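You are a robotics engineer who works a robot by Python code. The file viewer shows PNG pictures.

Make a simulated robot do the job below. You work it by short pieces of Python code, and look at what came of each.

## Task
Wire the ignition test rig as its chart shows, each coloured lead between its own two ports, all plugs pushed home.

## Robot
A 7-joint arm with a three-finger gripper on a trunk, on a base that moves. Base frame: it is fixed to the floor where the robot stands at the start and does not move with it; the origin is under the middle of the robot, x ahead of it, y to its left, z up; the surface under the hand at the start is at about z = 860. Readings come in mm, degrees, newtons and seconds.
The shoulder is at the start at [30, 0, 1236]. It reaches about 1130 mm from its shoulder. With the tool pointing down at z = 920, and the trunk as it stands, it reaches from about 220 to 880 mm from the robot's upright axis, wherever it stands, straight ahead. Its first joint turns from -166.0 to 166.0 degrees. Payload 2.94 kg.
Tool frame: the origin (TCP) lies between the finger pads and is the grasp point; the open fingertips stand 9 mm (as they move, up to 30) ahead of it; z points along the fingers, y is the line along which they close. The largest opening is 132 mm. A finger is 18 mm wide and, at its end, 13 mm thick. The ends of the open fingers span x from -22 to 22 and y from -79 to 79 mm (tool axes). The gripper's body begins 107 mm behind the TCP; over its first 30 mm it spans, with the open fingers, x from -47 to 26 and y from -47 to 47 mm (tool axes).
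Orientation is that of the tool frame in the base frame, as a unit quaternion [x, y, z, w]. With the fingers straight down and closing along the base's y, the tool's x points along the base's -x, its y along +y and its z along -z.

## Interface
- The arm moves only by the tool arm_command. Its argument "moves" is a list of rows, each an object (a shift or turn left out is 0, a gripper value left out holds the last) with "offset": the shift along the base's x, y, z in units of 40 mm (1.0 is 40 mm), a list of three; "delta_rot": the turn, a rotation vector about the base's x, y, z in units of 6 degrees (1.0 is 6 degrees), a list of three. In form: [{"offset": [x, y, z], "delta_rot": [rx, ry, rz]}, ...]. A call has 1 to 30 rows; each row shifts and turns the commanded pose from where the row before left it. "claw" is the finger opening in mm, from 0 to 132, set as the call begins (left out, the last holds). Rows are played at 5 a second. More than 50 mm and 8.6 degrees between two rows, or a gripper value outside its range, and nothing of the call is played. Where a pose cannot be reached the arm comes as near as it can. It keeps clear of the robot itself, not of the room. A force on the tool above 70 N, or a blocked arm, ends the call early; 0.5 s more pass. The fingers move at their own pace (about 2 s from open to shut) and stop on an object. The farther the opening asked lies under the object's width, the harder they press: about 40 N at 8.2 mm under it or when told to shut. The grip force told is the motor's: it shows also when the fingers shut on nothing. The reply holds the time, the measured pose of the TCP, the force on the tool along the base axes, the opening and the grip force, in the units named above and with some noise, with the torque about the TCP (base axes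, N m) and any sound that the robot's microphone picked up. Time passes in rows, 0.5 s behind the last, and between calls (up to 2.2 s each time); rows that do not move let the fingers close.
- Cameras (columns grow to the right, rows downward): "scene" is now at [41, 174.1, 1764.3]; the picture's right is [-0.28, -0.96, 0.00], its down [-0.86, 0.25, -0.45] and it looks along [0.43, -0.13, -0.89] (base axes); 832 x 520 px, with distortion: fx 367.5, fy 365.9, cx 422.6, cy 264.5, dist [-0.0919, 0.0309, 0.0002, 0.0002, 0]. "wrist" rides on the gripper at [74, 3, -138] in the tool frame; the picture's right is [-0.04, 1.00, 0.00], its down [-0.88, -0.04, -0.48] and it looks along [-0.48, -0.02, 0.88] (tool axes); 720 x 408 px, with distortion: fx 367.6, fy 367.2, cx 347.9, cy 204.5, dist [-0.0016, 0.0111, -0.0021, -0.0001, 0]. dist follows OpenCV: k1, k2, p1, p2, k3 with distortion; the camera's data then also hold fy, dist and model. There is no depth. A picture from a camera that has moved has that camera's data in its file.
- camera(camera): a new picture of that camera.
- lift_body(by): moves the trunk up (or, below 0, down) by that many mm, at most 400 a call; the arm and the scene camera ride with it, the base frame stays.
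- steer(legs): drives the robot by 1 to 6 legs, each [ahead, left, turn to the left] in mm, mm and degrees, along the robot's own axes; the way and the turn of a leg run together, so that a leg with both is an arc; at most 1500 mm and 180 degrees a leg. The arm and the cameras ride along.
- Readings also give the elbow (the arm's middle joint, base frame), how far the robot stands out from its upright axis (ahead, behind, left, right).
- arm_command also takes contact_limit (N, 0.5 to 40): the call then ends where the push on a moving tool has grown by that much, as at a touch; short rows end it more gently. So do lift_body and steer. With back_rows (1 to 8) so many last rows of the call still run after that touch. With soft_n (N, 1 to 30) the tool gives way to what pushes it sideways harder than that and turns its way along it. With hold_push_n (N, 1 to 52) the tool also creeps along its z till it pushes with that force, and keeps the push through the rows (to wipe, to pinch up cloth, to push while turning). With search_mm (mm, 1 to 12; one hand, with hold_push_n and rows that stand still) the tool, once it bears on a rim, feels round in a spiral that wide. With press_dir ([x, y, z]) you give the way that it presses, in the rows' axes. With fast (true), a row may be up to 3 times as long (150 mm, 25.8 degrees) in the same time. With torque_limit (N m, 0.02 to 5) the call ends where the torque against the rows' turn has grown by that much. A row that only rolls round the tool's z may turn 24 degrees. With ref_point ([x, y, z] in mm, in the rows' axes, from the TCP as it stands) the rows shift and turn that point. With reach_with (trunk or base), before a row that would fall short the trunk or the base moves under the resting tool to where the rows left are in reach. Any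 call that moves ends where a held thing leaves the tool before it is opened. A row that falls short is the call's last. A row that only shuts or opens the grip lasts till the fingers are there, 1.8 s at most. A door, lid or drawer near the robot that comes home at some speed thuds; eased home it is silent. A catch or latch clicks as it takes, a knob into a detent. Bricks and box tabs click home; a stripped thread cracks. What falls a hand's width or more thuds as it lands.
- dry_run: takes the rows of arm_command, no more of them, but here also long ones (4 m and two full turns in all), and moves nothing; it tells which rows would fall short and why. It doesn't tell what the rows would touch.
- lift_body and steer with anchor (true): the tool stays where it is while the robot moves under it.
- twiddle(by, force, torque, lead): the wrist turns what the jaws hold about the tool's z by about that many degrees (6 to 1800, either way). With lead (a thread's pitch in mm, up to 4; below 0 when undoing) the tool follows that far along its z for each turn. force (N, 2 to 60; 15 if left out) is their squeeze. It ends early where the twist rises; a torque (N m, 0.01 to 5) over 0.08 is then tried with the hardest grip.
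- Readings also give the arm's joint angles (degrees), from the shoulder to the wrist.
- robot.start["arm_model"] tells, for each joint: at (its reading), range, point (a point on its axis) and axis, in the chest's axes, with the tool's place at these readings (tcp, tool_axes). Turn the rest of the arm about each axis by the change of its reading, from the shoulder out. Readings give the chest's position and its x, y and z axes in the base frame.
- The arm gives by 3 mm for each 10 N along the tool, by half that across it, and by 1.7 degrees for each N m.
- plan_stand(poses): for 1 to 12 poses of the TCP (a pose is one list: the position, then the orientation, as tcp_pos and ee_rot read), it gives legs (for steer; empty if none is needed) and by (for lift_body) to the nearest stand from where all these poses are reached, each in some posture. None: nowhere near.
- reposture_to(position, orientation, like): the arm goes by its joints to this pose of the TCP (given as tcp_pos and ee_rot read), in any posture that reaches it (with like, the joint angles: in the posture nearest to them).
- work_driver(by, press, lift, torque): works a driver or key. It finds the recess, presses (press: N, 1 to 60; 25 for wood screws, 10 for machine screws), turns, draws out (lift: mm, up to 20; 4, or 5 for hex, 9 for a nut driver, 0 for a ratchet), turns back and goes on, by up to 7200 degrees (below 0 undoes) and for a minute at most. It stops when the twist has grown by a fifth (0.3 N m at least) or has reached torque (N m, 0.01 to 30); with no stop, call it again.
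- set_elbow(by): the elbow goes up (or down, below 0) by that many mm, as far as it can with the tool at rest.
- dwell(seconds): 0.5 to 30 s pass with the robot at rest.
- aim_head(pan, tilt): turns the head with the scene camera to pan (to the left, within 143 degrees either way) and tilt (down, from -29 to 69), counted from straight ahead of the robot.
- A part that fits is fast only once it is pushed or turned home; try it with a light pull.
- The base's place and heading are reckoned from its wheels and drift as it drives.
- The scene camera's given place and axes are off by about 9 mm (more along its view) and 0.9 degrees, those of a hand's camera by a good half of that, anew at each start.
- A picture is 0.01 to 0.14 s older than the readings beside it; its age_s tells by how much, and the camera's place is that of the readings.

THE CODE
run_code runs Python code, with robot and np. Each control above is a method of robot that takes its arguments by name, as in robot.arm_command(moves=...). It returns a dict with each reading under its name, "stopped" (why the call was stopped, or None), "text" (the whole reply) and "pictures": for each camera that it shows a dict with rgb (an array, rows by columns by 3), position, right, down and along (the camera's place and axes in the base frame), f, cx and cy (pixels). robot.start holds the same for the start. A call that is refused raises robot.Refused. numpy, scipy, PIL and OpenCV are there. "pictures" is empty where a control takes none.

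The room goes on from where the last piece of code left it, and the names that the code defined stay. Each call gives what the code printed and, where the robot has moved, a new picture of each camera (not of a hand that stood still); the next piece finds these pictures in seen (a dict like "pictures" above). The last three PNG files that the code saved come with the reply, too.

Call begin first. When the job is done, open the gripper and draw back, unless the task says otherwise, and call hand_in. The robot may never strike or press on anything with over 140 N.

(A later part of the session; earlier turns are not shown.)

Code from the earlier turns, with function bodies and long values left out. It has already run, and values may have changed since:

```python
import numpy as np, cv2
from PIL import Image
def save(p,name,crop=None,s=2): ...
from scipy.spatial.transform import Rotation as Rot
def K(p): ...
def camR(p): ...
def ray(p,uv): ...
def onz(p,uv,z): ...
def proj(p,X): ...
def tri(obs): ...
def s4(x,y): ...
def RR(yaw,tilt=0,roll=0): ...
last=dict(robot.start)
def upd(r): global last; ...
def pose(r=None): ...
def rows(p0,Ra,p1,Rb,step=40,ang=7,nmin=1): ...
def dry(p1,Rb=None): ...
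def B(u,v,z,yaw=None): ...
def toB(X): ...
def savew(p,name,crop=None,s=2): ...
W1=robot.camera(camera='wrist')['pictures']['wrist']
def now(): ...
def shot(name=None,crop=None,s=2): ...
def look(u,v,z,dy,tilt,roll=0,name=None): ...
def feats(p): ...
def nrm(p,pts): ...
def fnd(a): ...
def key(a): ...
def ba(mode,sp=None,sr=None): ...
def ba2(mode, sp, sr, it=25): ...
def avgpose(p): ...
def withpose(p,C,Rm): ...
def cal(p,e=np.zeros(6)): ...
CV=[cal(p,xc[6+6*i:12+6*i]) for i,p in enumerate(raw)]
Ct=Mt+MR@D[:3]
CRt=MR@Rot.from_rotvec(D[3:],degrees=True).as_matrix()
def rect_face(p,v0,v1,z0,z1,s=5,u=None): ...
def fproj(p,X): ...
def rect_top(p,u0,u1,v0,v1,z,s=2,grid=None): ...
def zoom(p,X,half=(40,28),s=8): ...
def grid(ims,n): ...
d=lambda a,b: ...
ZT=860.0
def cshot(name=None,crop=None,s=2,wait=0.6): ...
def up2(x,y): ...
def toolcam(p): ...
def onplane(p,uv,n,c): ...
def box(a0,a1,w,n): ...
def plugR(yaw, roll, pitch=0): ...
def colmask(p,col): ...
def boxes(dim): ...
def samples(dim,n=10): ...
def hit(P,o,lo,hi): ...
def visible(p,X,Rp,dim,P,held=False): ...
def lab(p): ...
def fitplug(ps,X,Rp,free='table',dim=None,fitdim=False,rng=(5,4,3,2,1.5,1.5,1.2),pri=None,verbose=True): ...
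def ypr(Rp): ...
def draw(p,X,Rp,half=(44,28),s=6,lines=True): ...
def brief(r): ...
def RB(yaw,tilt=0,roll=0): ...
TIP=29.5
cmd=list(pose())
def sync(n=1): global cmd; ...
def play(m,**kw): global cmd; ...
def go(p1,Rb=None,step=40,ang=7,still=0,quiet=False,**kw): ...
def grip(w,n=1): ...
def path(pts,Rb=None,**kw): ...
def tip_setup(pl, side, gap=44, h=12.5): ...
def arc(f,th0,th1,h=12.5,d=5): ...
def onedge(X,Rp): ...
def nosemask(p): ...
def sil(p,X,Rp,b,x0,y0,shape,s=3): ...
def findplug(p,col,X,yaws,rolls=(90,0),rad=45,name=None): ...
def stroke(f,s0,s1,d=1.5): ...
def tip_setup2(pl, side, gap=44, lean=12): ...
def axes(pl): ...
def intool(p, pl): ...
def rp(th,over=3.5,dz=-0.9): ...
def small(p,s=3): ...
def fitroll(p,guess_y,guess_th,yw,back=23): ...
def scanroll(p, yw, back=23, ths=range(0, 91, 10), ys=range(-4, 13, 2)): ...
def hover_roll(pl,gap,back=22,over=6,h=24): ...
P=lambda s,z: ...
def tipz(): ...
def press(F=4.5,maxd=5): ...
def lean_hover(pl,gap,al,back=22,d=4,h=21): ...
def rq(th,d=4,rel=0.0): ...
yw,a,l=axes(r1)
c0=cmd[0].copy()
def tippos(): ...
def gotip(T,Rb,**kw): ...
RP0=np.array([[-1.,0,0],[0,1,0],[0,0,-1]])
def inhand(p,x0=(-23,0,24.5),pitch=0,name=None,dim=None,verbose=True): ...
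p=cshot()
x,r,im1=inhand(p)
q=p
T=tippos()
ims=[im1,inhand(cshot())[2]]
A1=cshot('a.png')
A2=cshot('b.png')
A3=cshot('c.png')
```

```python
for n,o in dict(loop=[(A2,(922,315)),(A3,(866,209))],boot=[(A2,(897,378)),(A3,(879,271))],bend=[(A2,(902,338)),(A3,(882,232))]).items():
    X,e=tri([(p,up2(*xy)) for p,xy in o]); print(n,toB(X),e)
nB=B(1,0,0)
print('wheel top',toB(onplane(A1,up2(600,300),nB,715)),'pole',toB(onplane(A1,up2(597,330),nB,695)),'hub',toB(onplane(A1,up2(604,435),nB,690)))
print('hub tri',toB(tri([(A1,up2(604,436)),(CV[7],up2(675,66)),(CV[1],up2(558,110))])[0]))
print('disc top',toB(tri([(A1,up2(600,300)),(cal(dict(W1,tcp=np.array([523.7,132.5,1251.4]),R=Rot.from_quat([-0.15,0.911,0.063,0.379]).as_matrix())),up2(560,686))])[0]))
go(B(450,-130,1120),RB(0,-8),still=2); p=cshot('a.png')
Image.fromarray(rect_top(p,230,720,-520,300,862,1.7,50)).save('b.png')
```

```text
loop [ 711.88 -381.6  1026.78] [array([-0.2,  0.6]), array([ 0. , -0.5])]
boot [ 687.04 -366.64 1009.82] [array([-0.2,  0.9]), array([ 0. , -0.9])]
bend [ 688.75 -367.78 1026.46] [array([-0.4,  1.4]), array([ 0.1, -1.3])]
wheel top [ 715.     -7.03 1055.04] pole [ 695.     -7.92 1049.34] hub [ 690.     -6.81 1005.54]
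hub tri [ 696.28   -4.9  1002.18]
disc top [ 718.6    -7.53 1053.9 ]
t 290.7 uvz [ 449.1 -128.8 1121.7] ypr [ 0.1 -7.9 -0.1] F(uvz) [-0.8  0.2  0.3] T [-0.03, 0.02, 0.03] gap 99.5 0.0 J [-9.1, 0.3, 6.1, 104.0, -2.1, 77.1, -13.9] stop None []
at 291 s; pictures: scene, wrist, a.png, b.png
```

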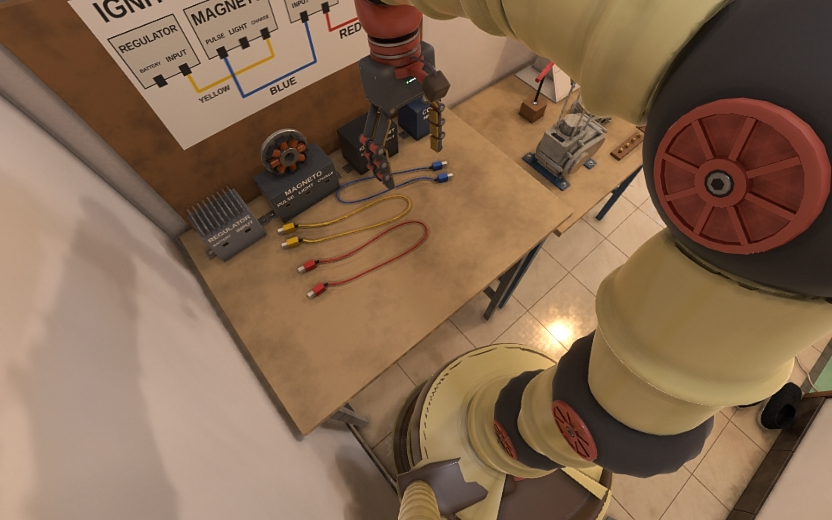

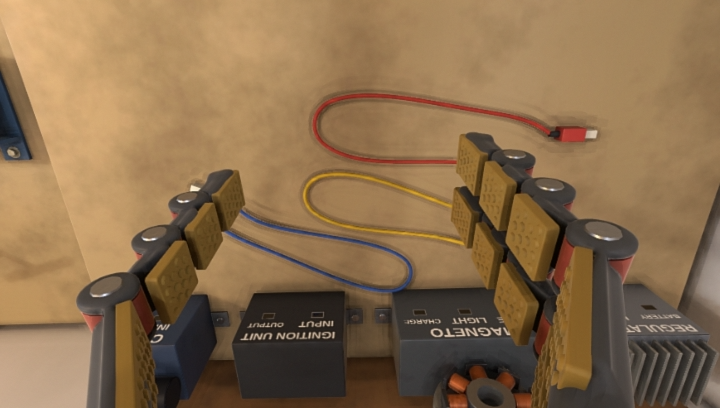

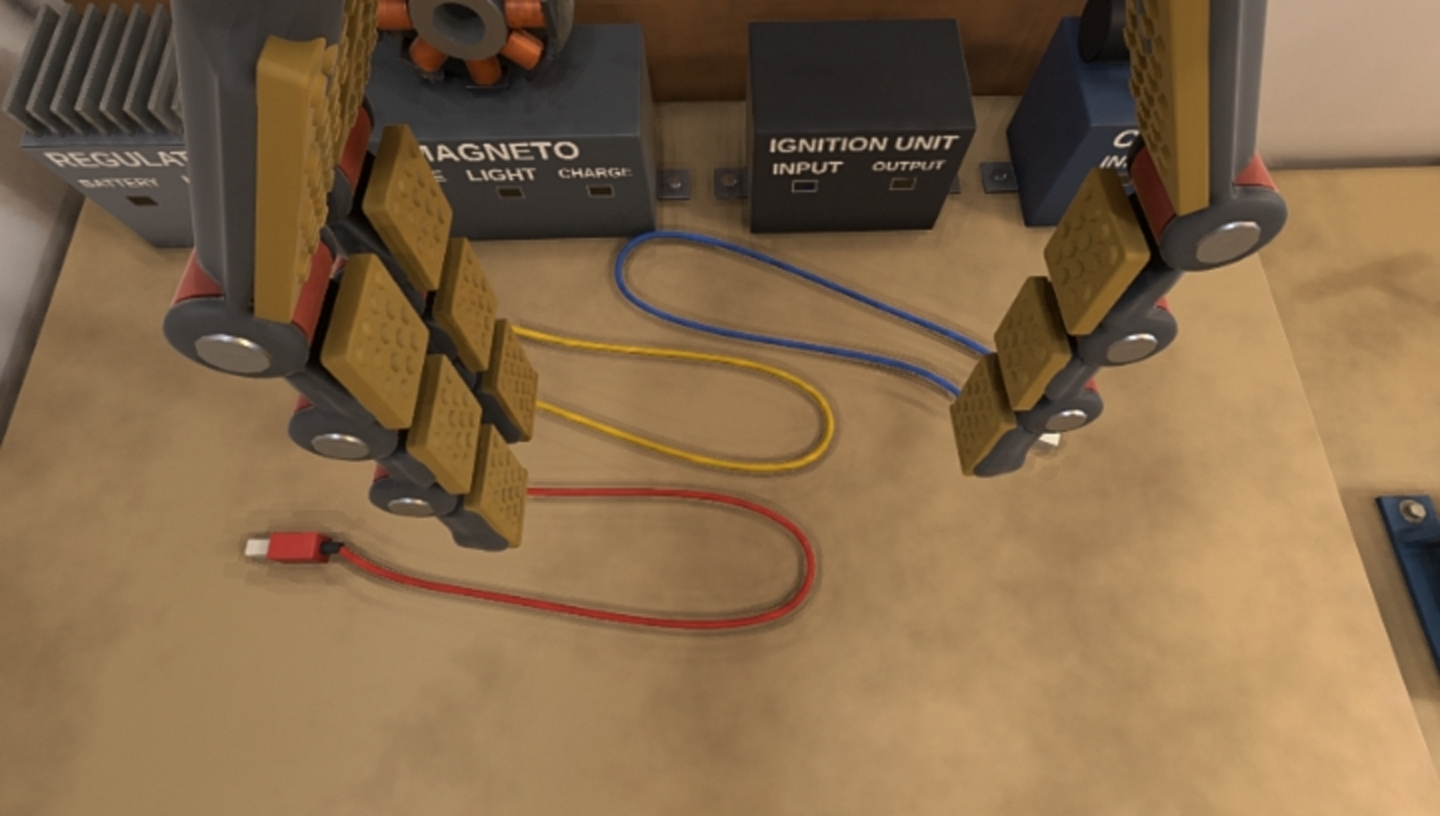

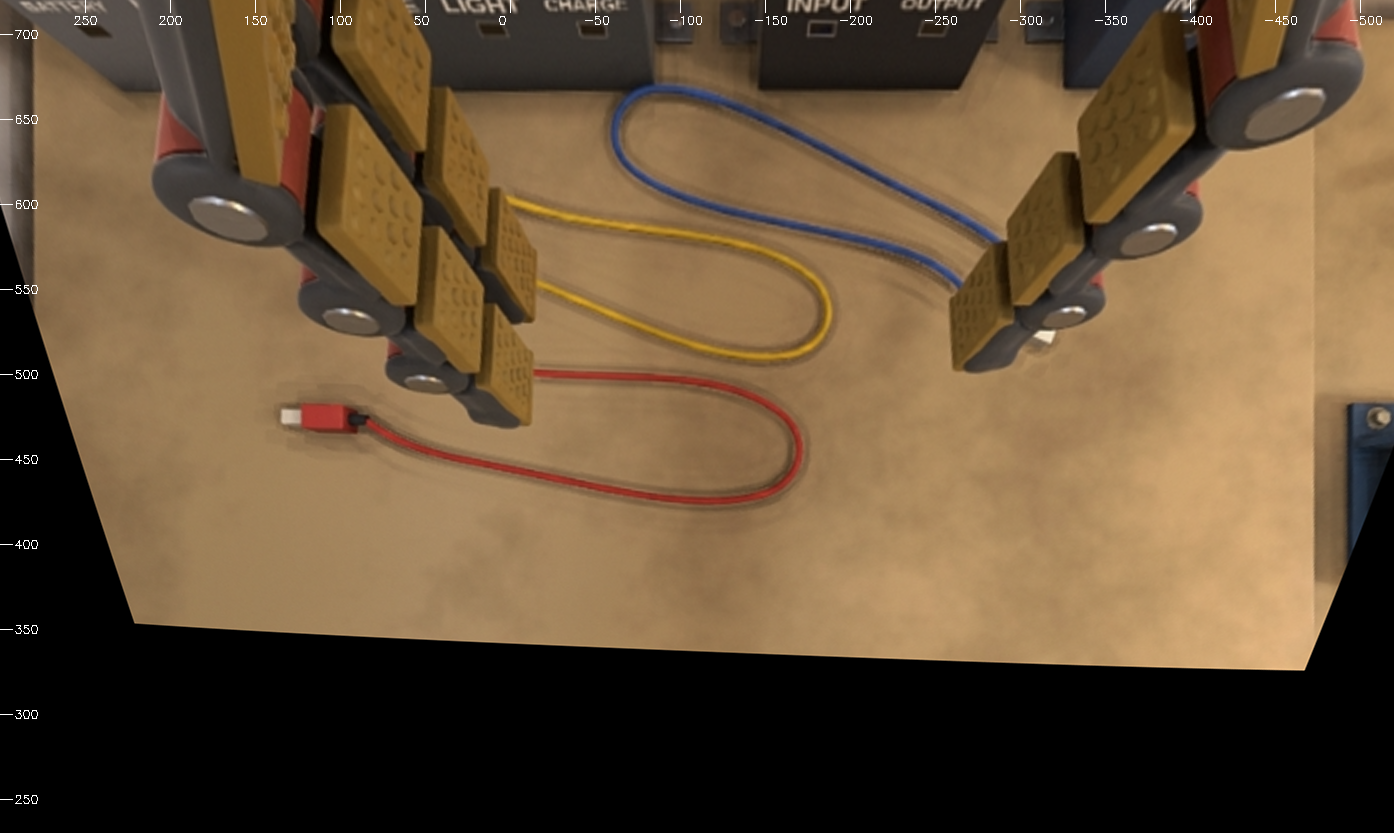

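```python
grip(30,2)
go(B(455,-169,930),RB(0),still=1,quiet=True)
p=cshot(); Image.fromarray(rect_top(p,400,520,-230,-110,862,4,20)).save('a.png')
go(B(455,-169,ZT+TIP+1.2),step=8,still=2)
grip(9,3); brief(last)
cshot('b.png')
```

```text
t 297.0 uvz [ 454.2 -168.7  891.1] ypr [0.2 0.  0.1] F(uvz) [ 0.1 -0.3 -0.2] T [0.0, 0.0, 0.03] gap 29.7 0.1 J [-3.2, 5.6, 21.1, 114.5, 0.2, 38.6, -20.6] stop None []
t 298.4 uvz [ 454.6 -168.8  891. ] ypr [ 0.2 -0.1  0. ] F(uvz) [-0.1  0.2  0.2] T [0.03, -0.02, -0.05] gap 8.0 0.1 J [-3.2, 5.7, 21.0, 114.4, 0.1, 38.7, -20.5] stop None []
at 299 s; pictures: scene, wrist, a.png, b.png
```

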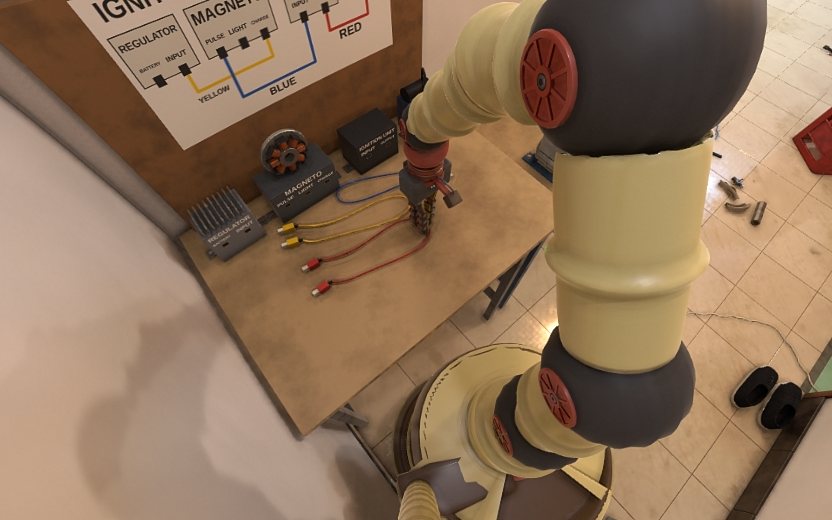

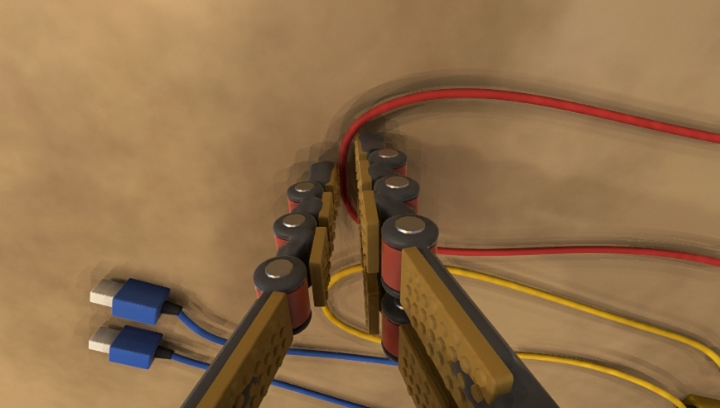

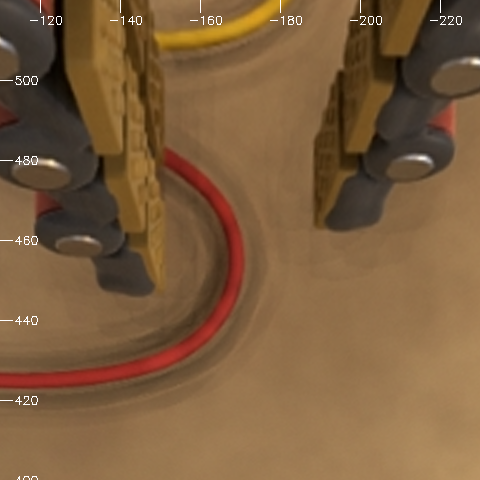

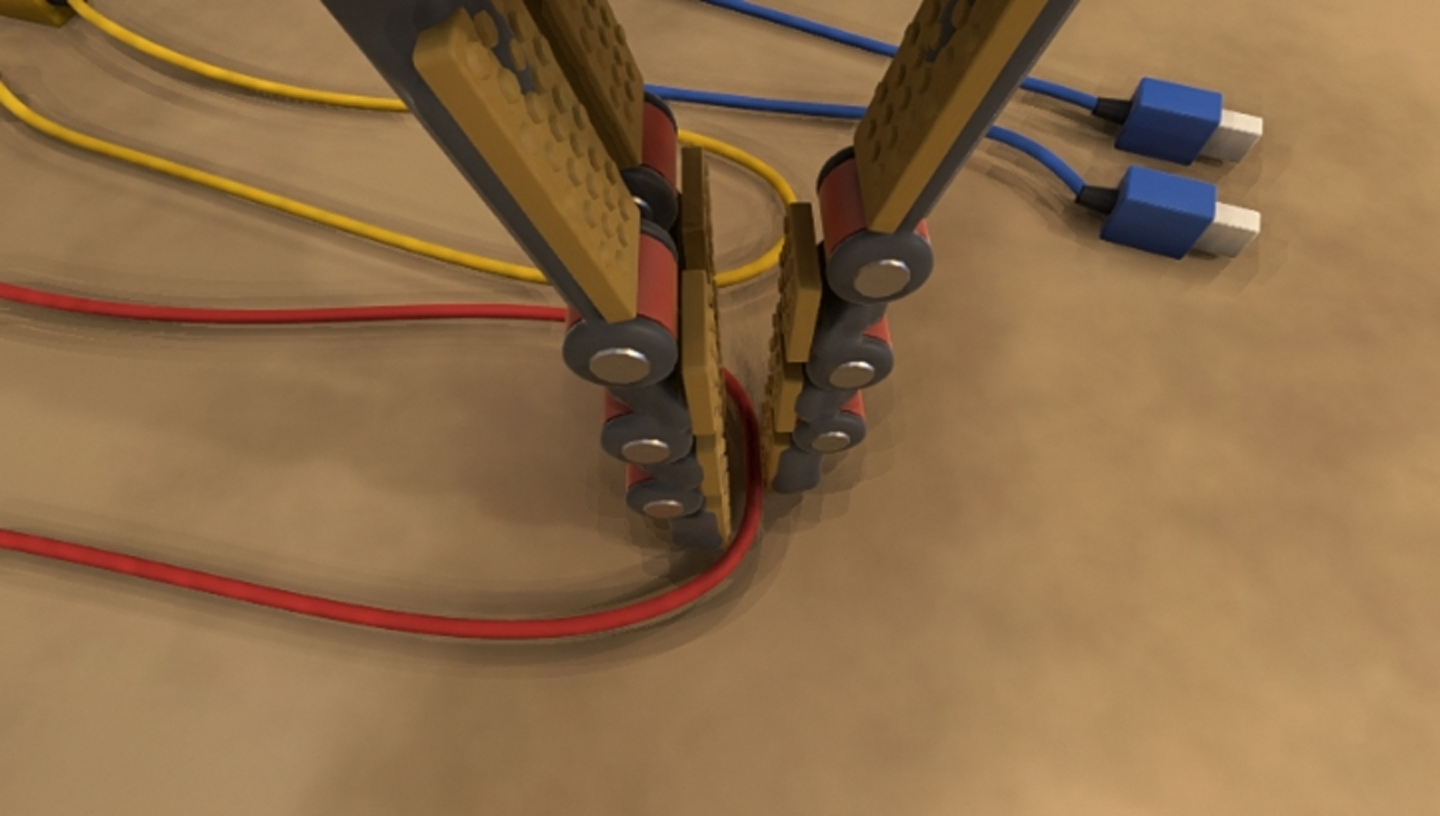

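```python
grip(3,3); brief(last)
go(cmd[0]+[0,0,4],step=2,quiet=True)
go(B(330,-225,ZT+TIP+5),RB(-12),step=12,still=1)
sc=robot.camera(camera='scene')['pictures']['scene']; save(sc,'a.png',(200,120,600,440),3)
```

```text
!! err 0.9 0.2 stopped in row 3: the held thing left the tool; the commanded pose is now the measured one []
t 301.5 uvz [ 454.  -168.5  891. ] ypr [ 0.2 -0.1  0.2] F(uvz) [ 0.1  0.1 -0.1] T [0.01, 0.0, 0.0] gap 3.6 0.6 J [-3.1, 5.7, 21.1, 114.4, 0.4, 38.9, -20.9] stop stopped in row 3: the held thing left the tool; the commanded pose is now the measured one []
t 305.4 uvz [ 330.3 -223.9  895.1] ypr [-11.8   0.    0.3] F(uvz) [-0.   0.7 -0.1] T [0.01, 0.0, 0.02] gap 3.6 0.3 J [11.9, -4.5, 22.9, 125.8, 0.6, 35.8, -24.2] stop None []
at 305 s; pictures: scene, wrist, a.png
```

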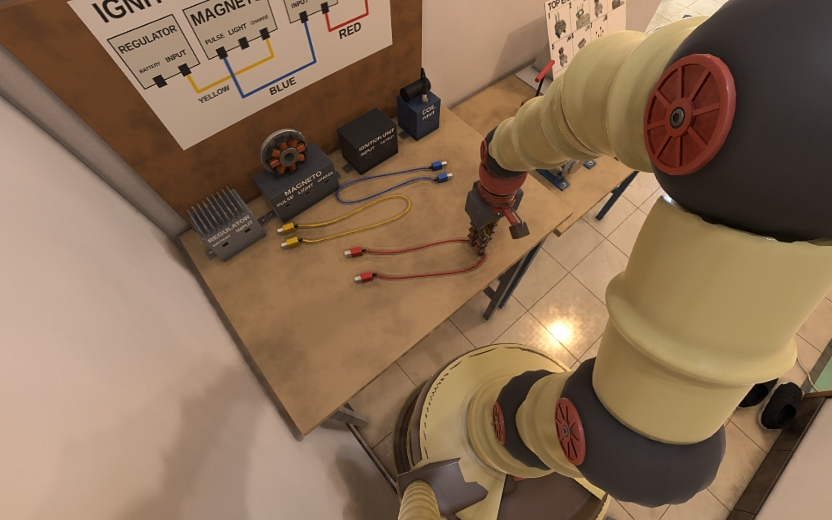

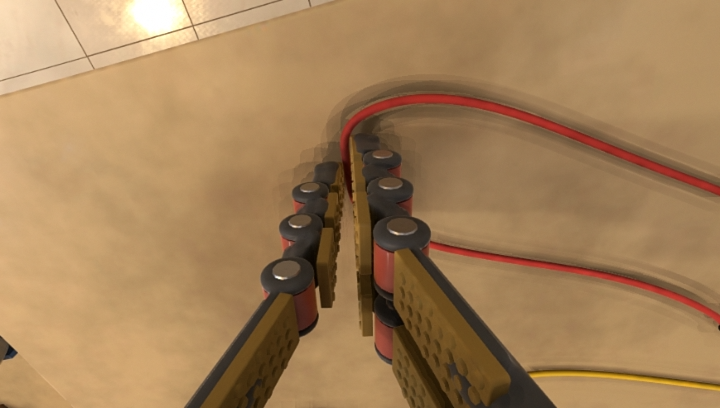

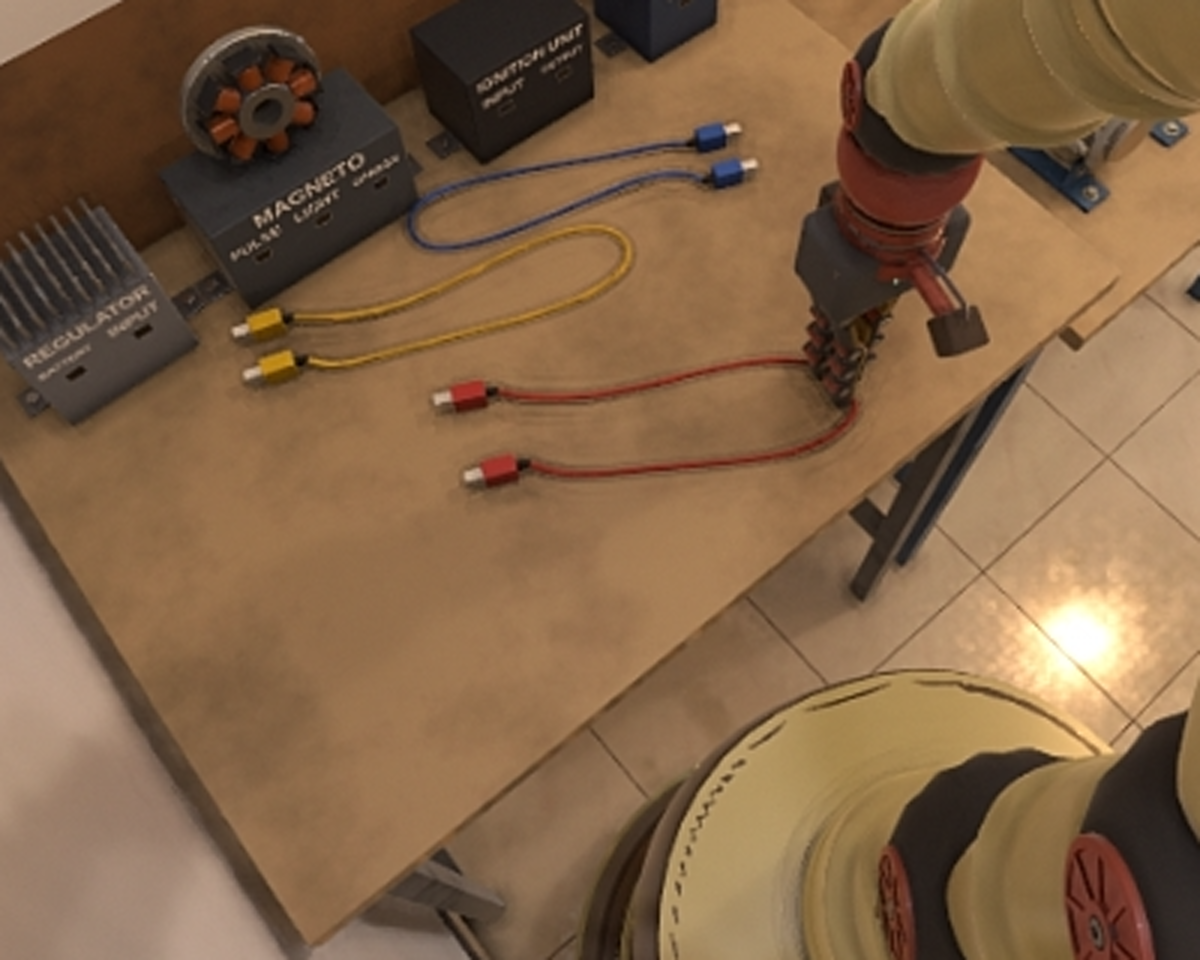

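```python
go(B(325,-400,ZT+TIP+4),RB(5),step=12,still=1)
grip(30,3)
go(cmd[0]+[0,0,60],step=15,quiet=True)
go(B(480,-100,1060),RB(0),quiet=True)
grip(132,1)
go(B(450,-60,1180),RB(0,-12),still=2); p=cshot('a.png')
```

```text
t 308.8 uvz [ 323.3 -401.2  891.9] ypr [ 4.6 -0.   0.4] F(uvz) [ 0.9 -0.4 -0.3] T [-0.02, 0.0, 0.0] gap 3.6 0.2 J [29.4, 9.1, 21.0, 108.9, 0.4, 41.1, -57.8] stop None []
t 318.7 uvz [ 450.4  -59.4 1180.7] ypr [ -0.3 -11.9  -0.3] F(uvz) [-0.5  0.4  0.8] T [-0.04, -0.02, 0.04] gap 131.9 0.0 J [-17.9, -0.2, 6.2, 96.7, -1.3, 88.9, -5.1] stop None []
at 319 s; pictures: scene, wrist, a.png
```

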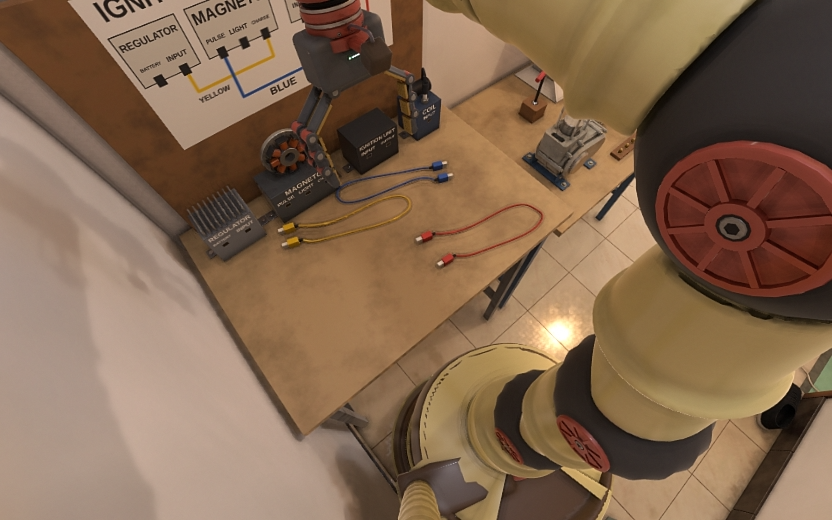

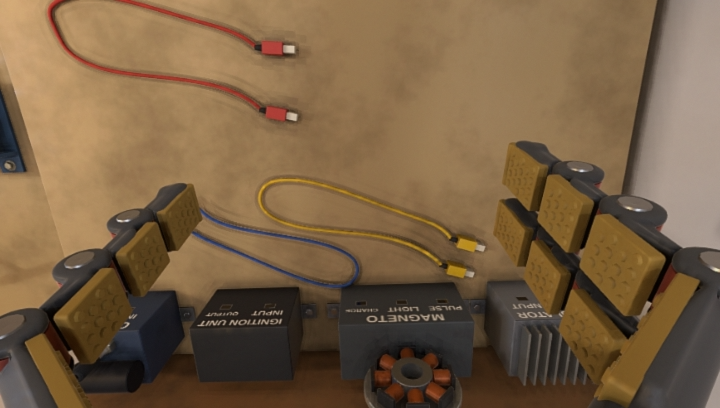

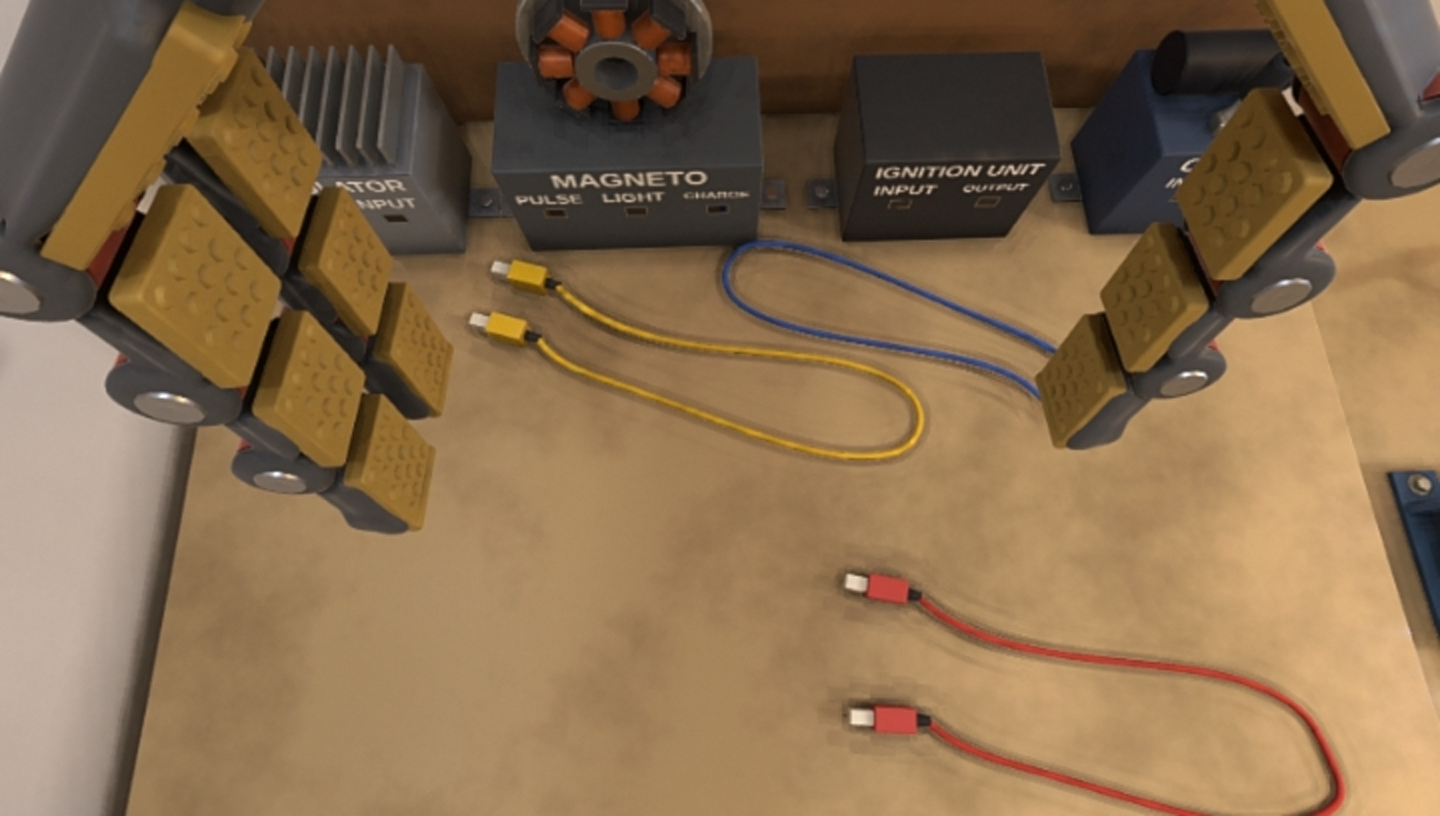

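```python
grip(26,2)
go(B(530,-183,935),RB(-17),still=1,quiet=True)
p=cshot(); Image.fromarray(rect_top(p,470,600,-250,-120,862,4,20)).save('a.png')
go(B(530,-183,ZT+TIP+0.5),step=8,still=2)
grip(0,4); brief(last)
go(cmd[0]+[0,0,25],step=5,still=1)
cshot('b.png')
```

```text
t 326.1 uvz [ 530.7 -183.3  892.6] ypr [-17.   -0.   -0.1] F(uvz) [-0.7  0.7  3.6] T [0.07, -0.01, 0.03] gap 25.8 0.1 J [-4.7, 12.5, 22.3, 101.3, -0.1, 43.5, -1.7] stop None []
t 328.1 uvz [ 530.2 -181.7  891.1] ypr [-17.   -0.   -0.1] F(uvz) [-0.3  0.3  1.1] T [-0.01, 0.01, -0.01] gap 0.2 39.9 J [-4.7, 12.5, 22.4, 101.4, -0.2, 43.4, -1.6] stop None []
t 329.4 uvz [ 530.7 -182.2  915.5] ypr [-17.   -0.   -0.1] F(uvz) [-0.6  0.1 -0.1] T [0.01, 0.0, 0.02] gap 0.2 39.9 J [-4.8, 11.0, 21.2, 101.3, -0.2, 46.1, -1.6] stop None []
at 330 s; pictures: scene, wrist, a.png, b.png
```

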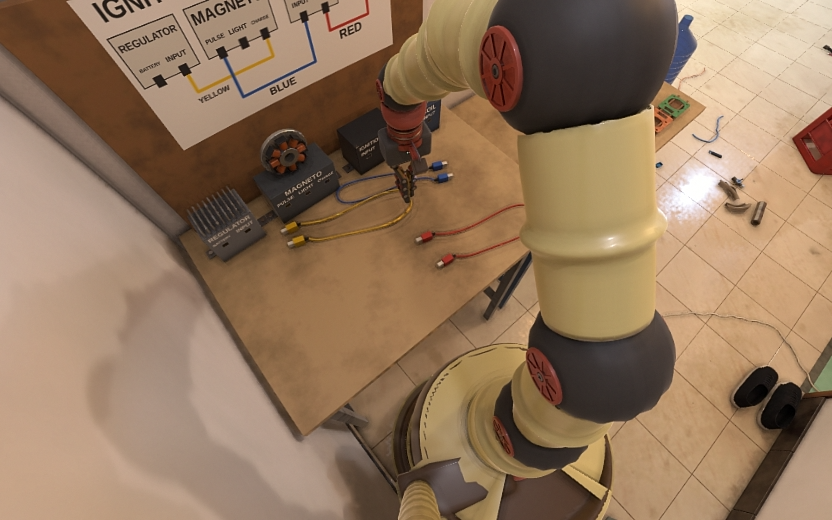

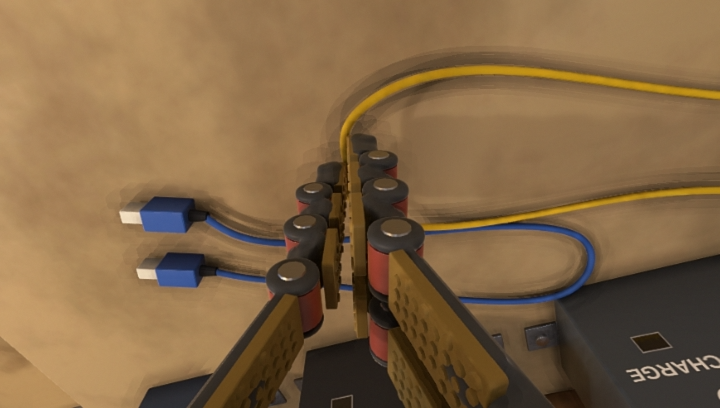

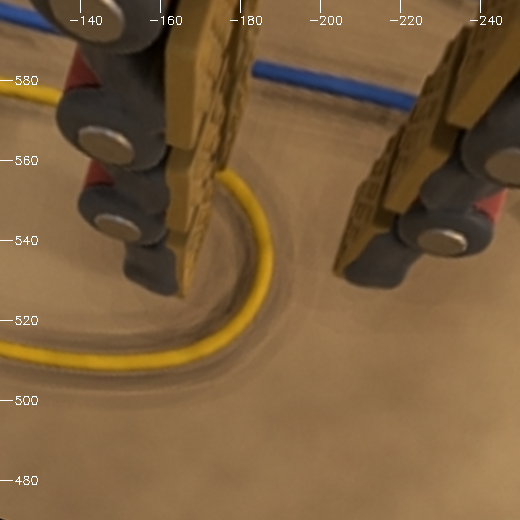

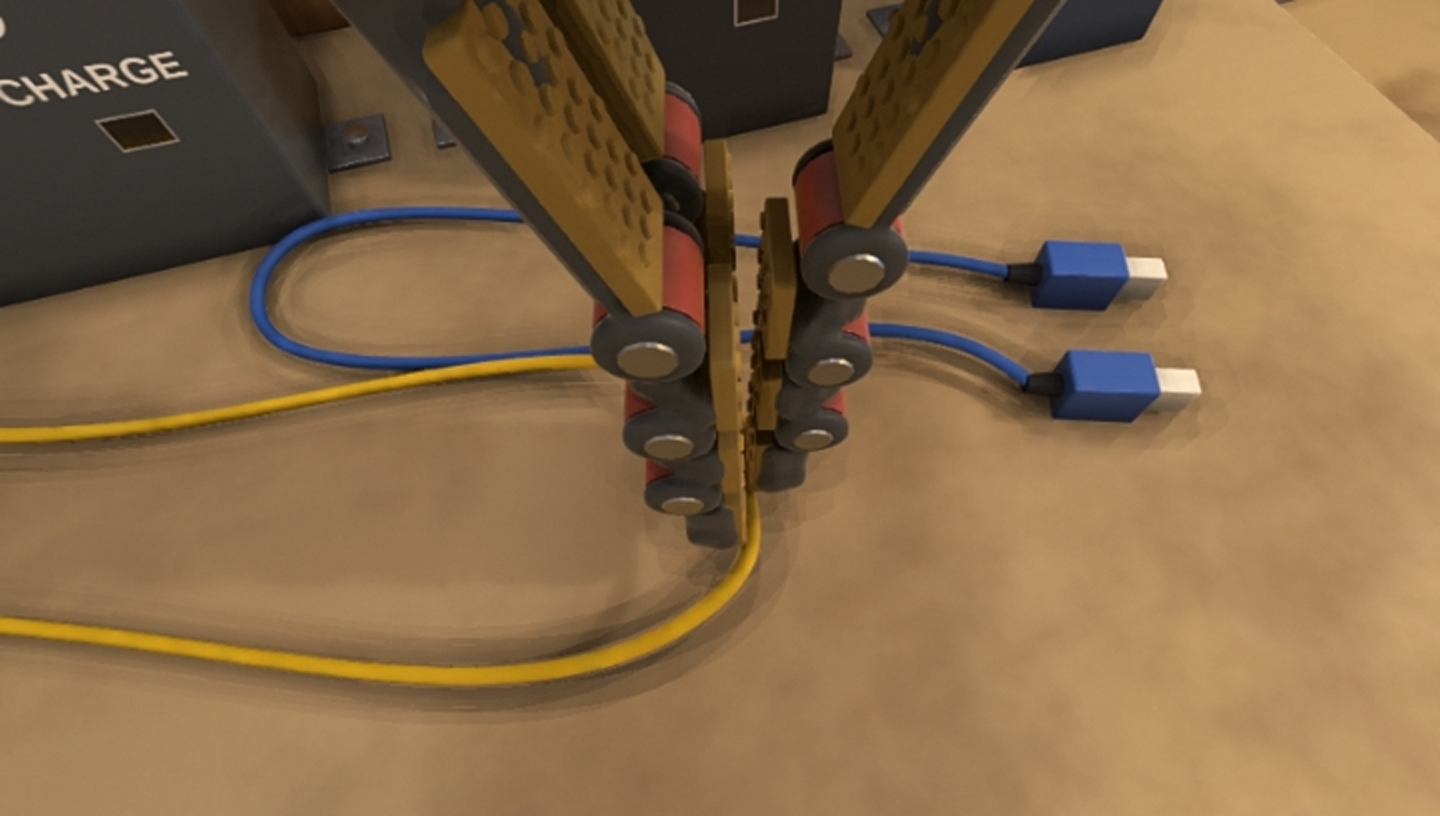

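```python
def via(poses,**kw):
    m=[];p,Ra=cmd
    for q,Rb in poses:
        m+=rows(p,Ra,q,Rb,kw.pop('step',None) or 25,6); p,Ra=np.array(q,float),Rb
    while m:
        r=play(m[:30],**kw); m=m[30:]
        if r['bad']: brief(r); raise SystemExit
    brief(r); return r
ps=[]
for t in np.linspace(0,1,26)[1:]:
    an=np.radians(70.8+(16-70.8)*t); rad=289+50*min(1,t*1.5)
    ps.append((B(625-rad*np.cos(an),90-rad*np.sin(an),ZT+TIP+25+10*min(1,t*4)),RB(-17-55*t)))
via(ps)
go(cmd[0]+[0,0,-32],step=6,still=1)
grip(26,3)
go(cmd[0]+[0,0,60],step=15,quiet=True)
grip(100,1)
go(B(500,60,1040),RB(10),still=2); p=cshot('a.png')
Image.fromarray(rect_top(p,330,720,-250,280,864,2,50)).save('b.png')
```

```text
t 335.7 uvz [302.   -3.6 923.2] ypr [-71.9  -0.1  -0.2] F(uvz) [ 0.1  0.1 -1.3] T [0.02, 0.0, -0.02] gap 0.0 36.6 J [-25.1, -21.3, 24.9, 136.5, 0.1, 39.8, 73.3] stop None []
t 337.2 uvz [300.2  -3.4 893. ] ypr [-71.9  -0.1  -0.2] F(uvz) [ 0.6 -0.3 -0.6] T [0.02, 0.01, -0.01] gap 0.0 36.5 J [-25.0, -19.2, 28.0, 136.7, 0.2, 34.4, 73.2] stop None []
t 344.6 uvz [ 499.6   58.3 1040.8] ypr [10.  -0.2  0.1] F(uvz) [-0.2  0.6  0.2] T [-0.01, 0.0, 0.01] gap 100.5 0.1 J [-32.0, -1.3, 16.2, 104.4, 0.2, 60.7, -1.7] stop None []
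at 345 s; pictures: scene, wrist, a.png, b.png
```

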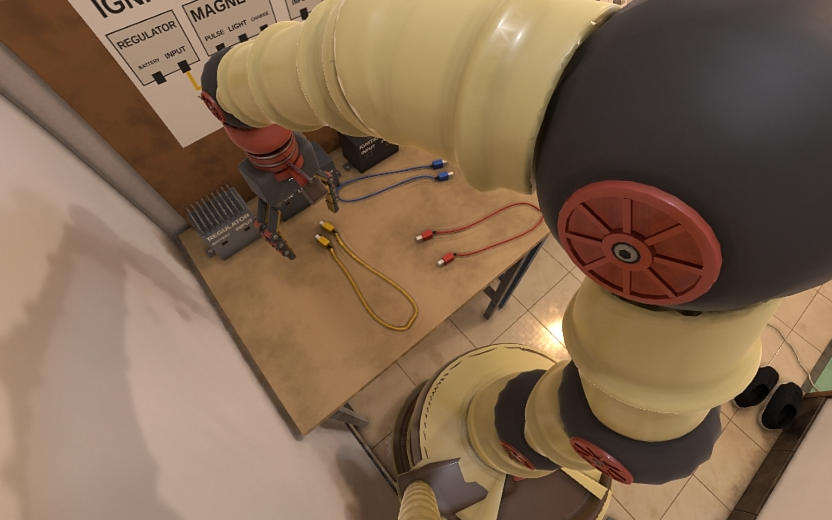

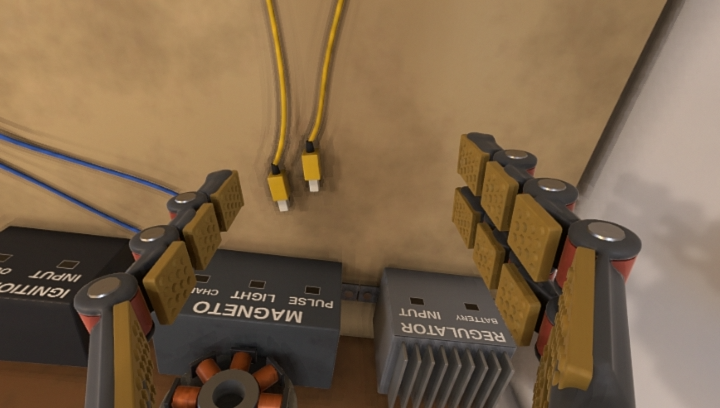

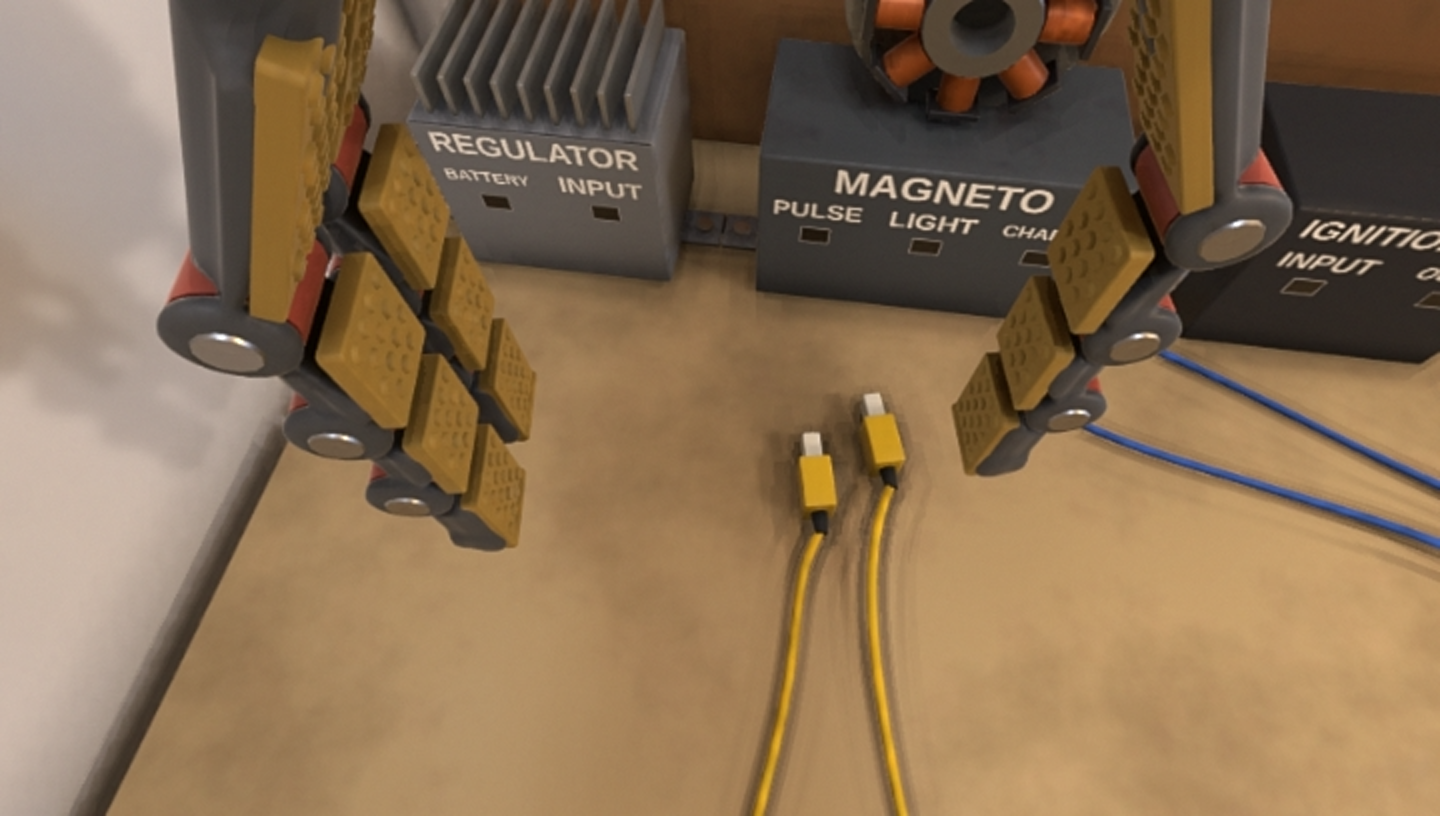

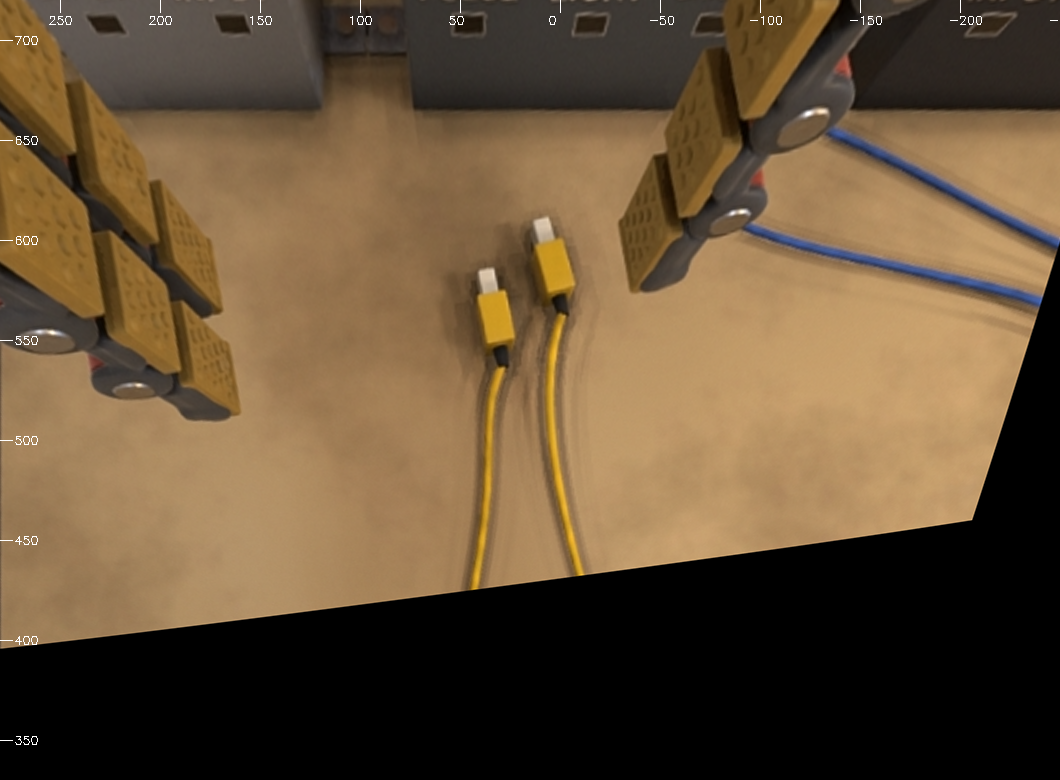

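```python
def locate(col,u,v,yw,tol=18,rolls=(90,),name=None,gap=50,h=60):
    if abs(last['finger_gap']-gap)>3.5: grip(gap,1)
    a=B(np.cos(np.radians(yw)),np.sin(np.radians(yw)),0)
    go(B(u,v,ZT+TIP+h)-a*22,RB(yw),still=1,quiet=True)
    p=cshot(); pl=findplug(p,col,B(u,v,ZT+8)-a*12,range(int(yw)-50,int(yw)+51,10),rolls=rolls,name=name)
    if np.linalg.norm((pl[0]-B(u,v,0))[:2])>tol: print('NOT WHERE EXPECTED'); raise SystemExit
    return pl
def npick(pl,back=12,gap=24):
    yw,a,l=axes(pl); t=pl[0]-a*back; t[2]=ZT+TIP+2
    grip(gap,1); go(t+[0,0,25],RB(yw),quiet=True); go(t,step=6,still=2,quiet=True)
    if last['mean force'][2]>3: brief(last); raise SystemExit
    grip(9,3); brief(last)
def nplace(u,v,yw,back=12,gap=26,h=8):
    a=B(np.cos(np.radians(yw)),np.sin(np.radians(yw)),0); t=B(u,v,ZT+TIP+2)-a*back
    go(cmd[0]+[0,0,h],step=4,quiet=True); go(t+[0,0,h],RB(yw),step=12,ang=5,quiet=True); go(t,step=4,still=1)
    grip(gap,3); go(cmd[0]+[0,0,30],step=8,quiet=True)
y1=locate('yel',570,35,9,name='a.png')
npick(y1)
nplace(560,110,25)
y1=locate('yel',560,110,25,name='b.png')
```

```text
[(-321, 90)]
fit [566.32  34.79 868.6 ] ypr [10.98 -0.   90.  ] n 133 med 0.15 
t 354.3 uvz [554.9  34.7 891.3] ypr [11.3 -0.  -0.1] F(uvz) [-0.1 -0.1  0.1] T [0.01, -0.01, 0.0] gap 14.2 19.0 J [-28.4, 11.1, 23.6, 100.8, 0.1, 44.2, -6.4] stop None []
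t 357.4 uvz [549.  102.9 892.6] ypr [24.8 -0.   0. ] F(uvz) [ 0.4  0.2 -0.9] T [0.0, 0.02, 0.02] gap 14.2 19.2 J [-36.0, 11.6, 23.6, 99.9, 0.0, 44.5, -12.4] stop None []
[(-342, 90)]
fit [559.51 109.48 868.6 ] ypr [24.01 -0.   90.  ] n 115 med 0.12
at 362 s; pictures: scene, wrist, a.png, b.png
```

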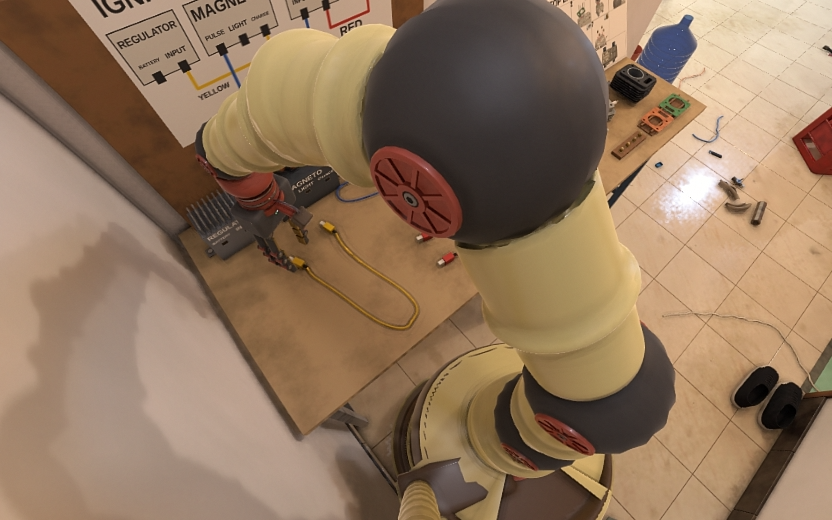

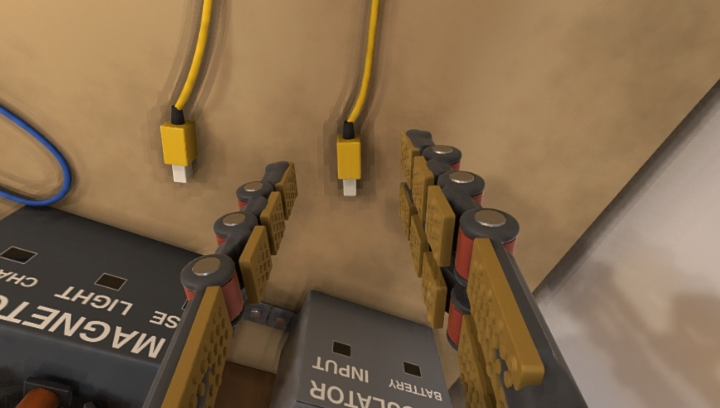

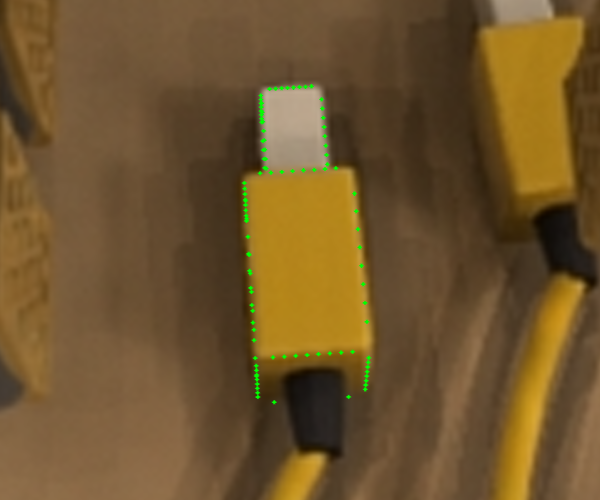

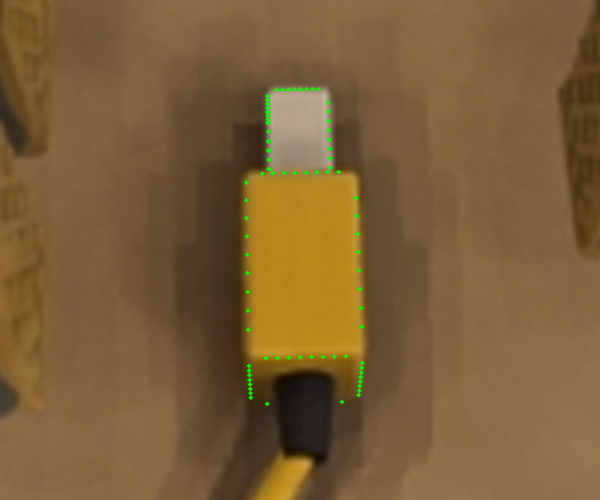

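```python
def roll_in(pl,back=23.5,d=4.5,lean=25):
    global yw,a,l,c0
    grip(24.5,1); grip(20.3,2)
    pl,p=lean_hover(pl,20.6,lean,back=back,d=d); ims=[small(p)]
    yw,a,l=axes(pl)
    path([cmd[0]+[0,0,-z] for z in (1,2,3,3,3,3)])
    press(3.3); c0=cmd[0].copy(); t0=0
    for t1,st in ((27,3),(35,2),(41,2),(47,2),(53,2)):
        path([rq(t,d) for t in range(t0+st,t1+1,st)]+[rq(t1,d)]*3); t0=t1
        print(t1,toB(last['mean force']).round(1),last['finger_gap']); ims.append(small(cshot(wait=0)))
    Image.fromarray(grid(ims,3)).save('a.png')
roll_in(y1)
```

```text
fit [559.55 109.64 868.6 ] ypr [24.64 -0.   90.  ] n 123 med 0.1 
corr [-0.66  0.16  0.  ] edge h 21.841349103859784
t 374.6 uvz [546.9  81.1 899.4] ypr [24.2  0.  25.1] F(uvz) [-0.5 -0.6  4.5] T [0.13, 0.03, 0.01] gap 20.6 0.4 J [-22.4, 16.6, 23.3, 95.2, 26.7, 58.9, -42.1] stop None []
27 [0.8 0.9 2.6] 20.6
35 [0.7 1.8 3.4] 20.6
41 [-0.5  2.   3.8] 20.9
47 [0.  0.1 0.2] 20.3
53 [ 1.  -0.5  2.4] 20.3
at 383 s; pictures: scene, wrist, a.png
```

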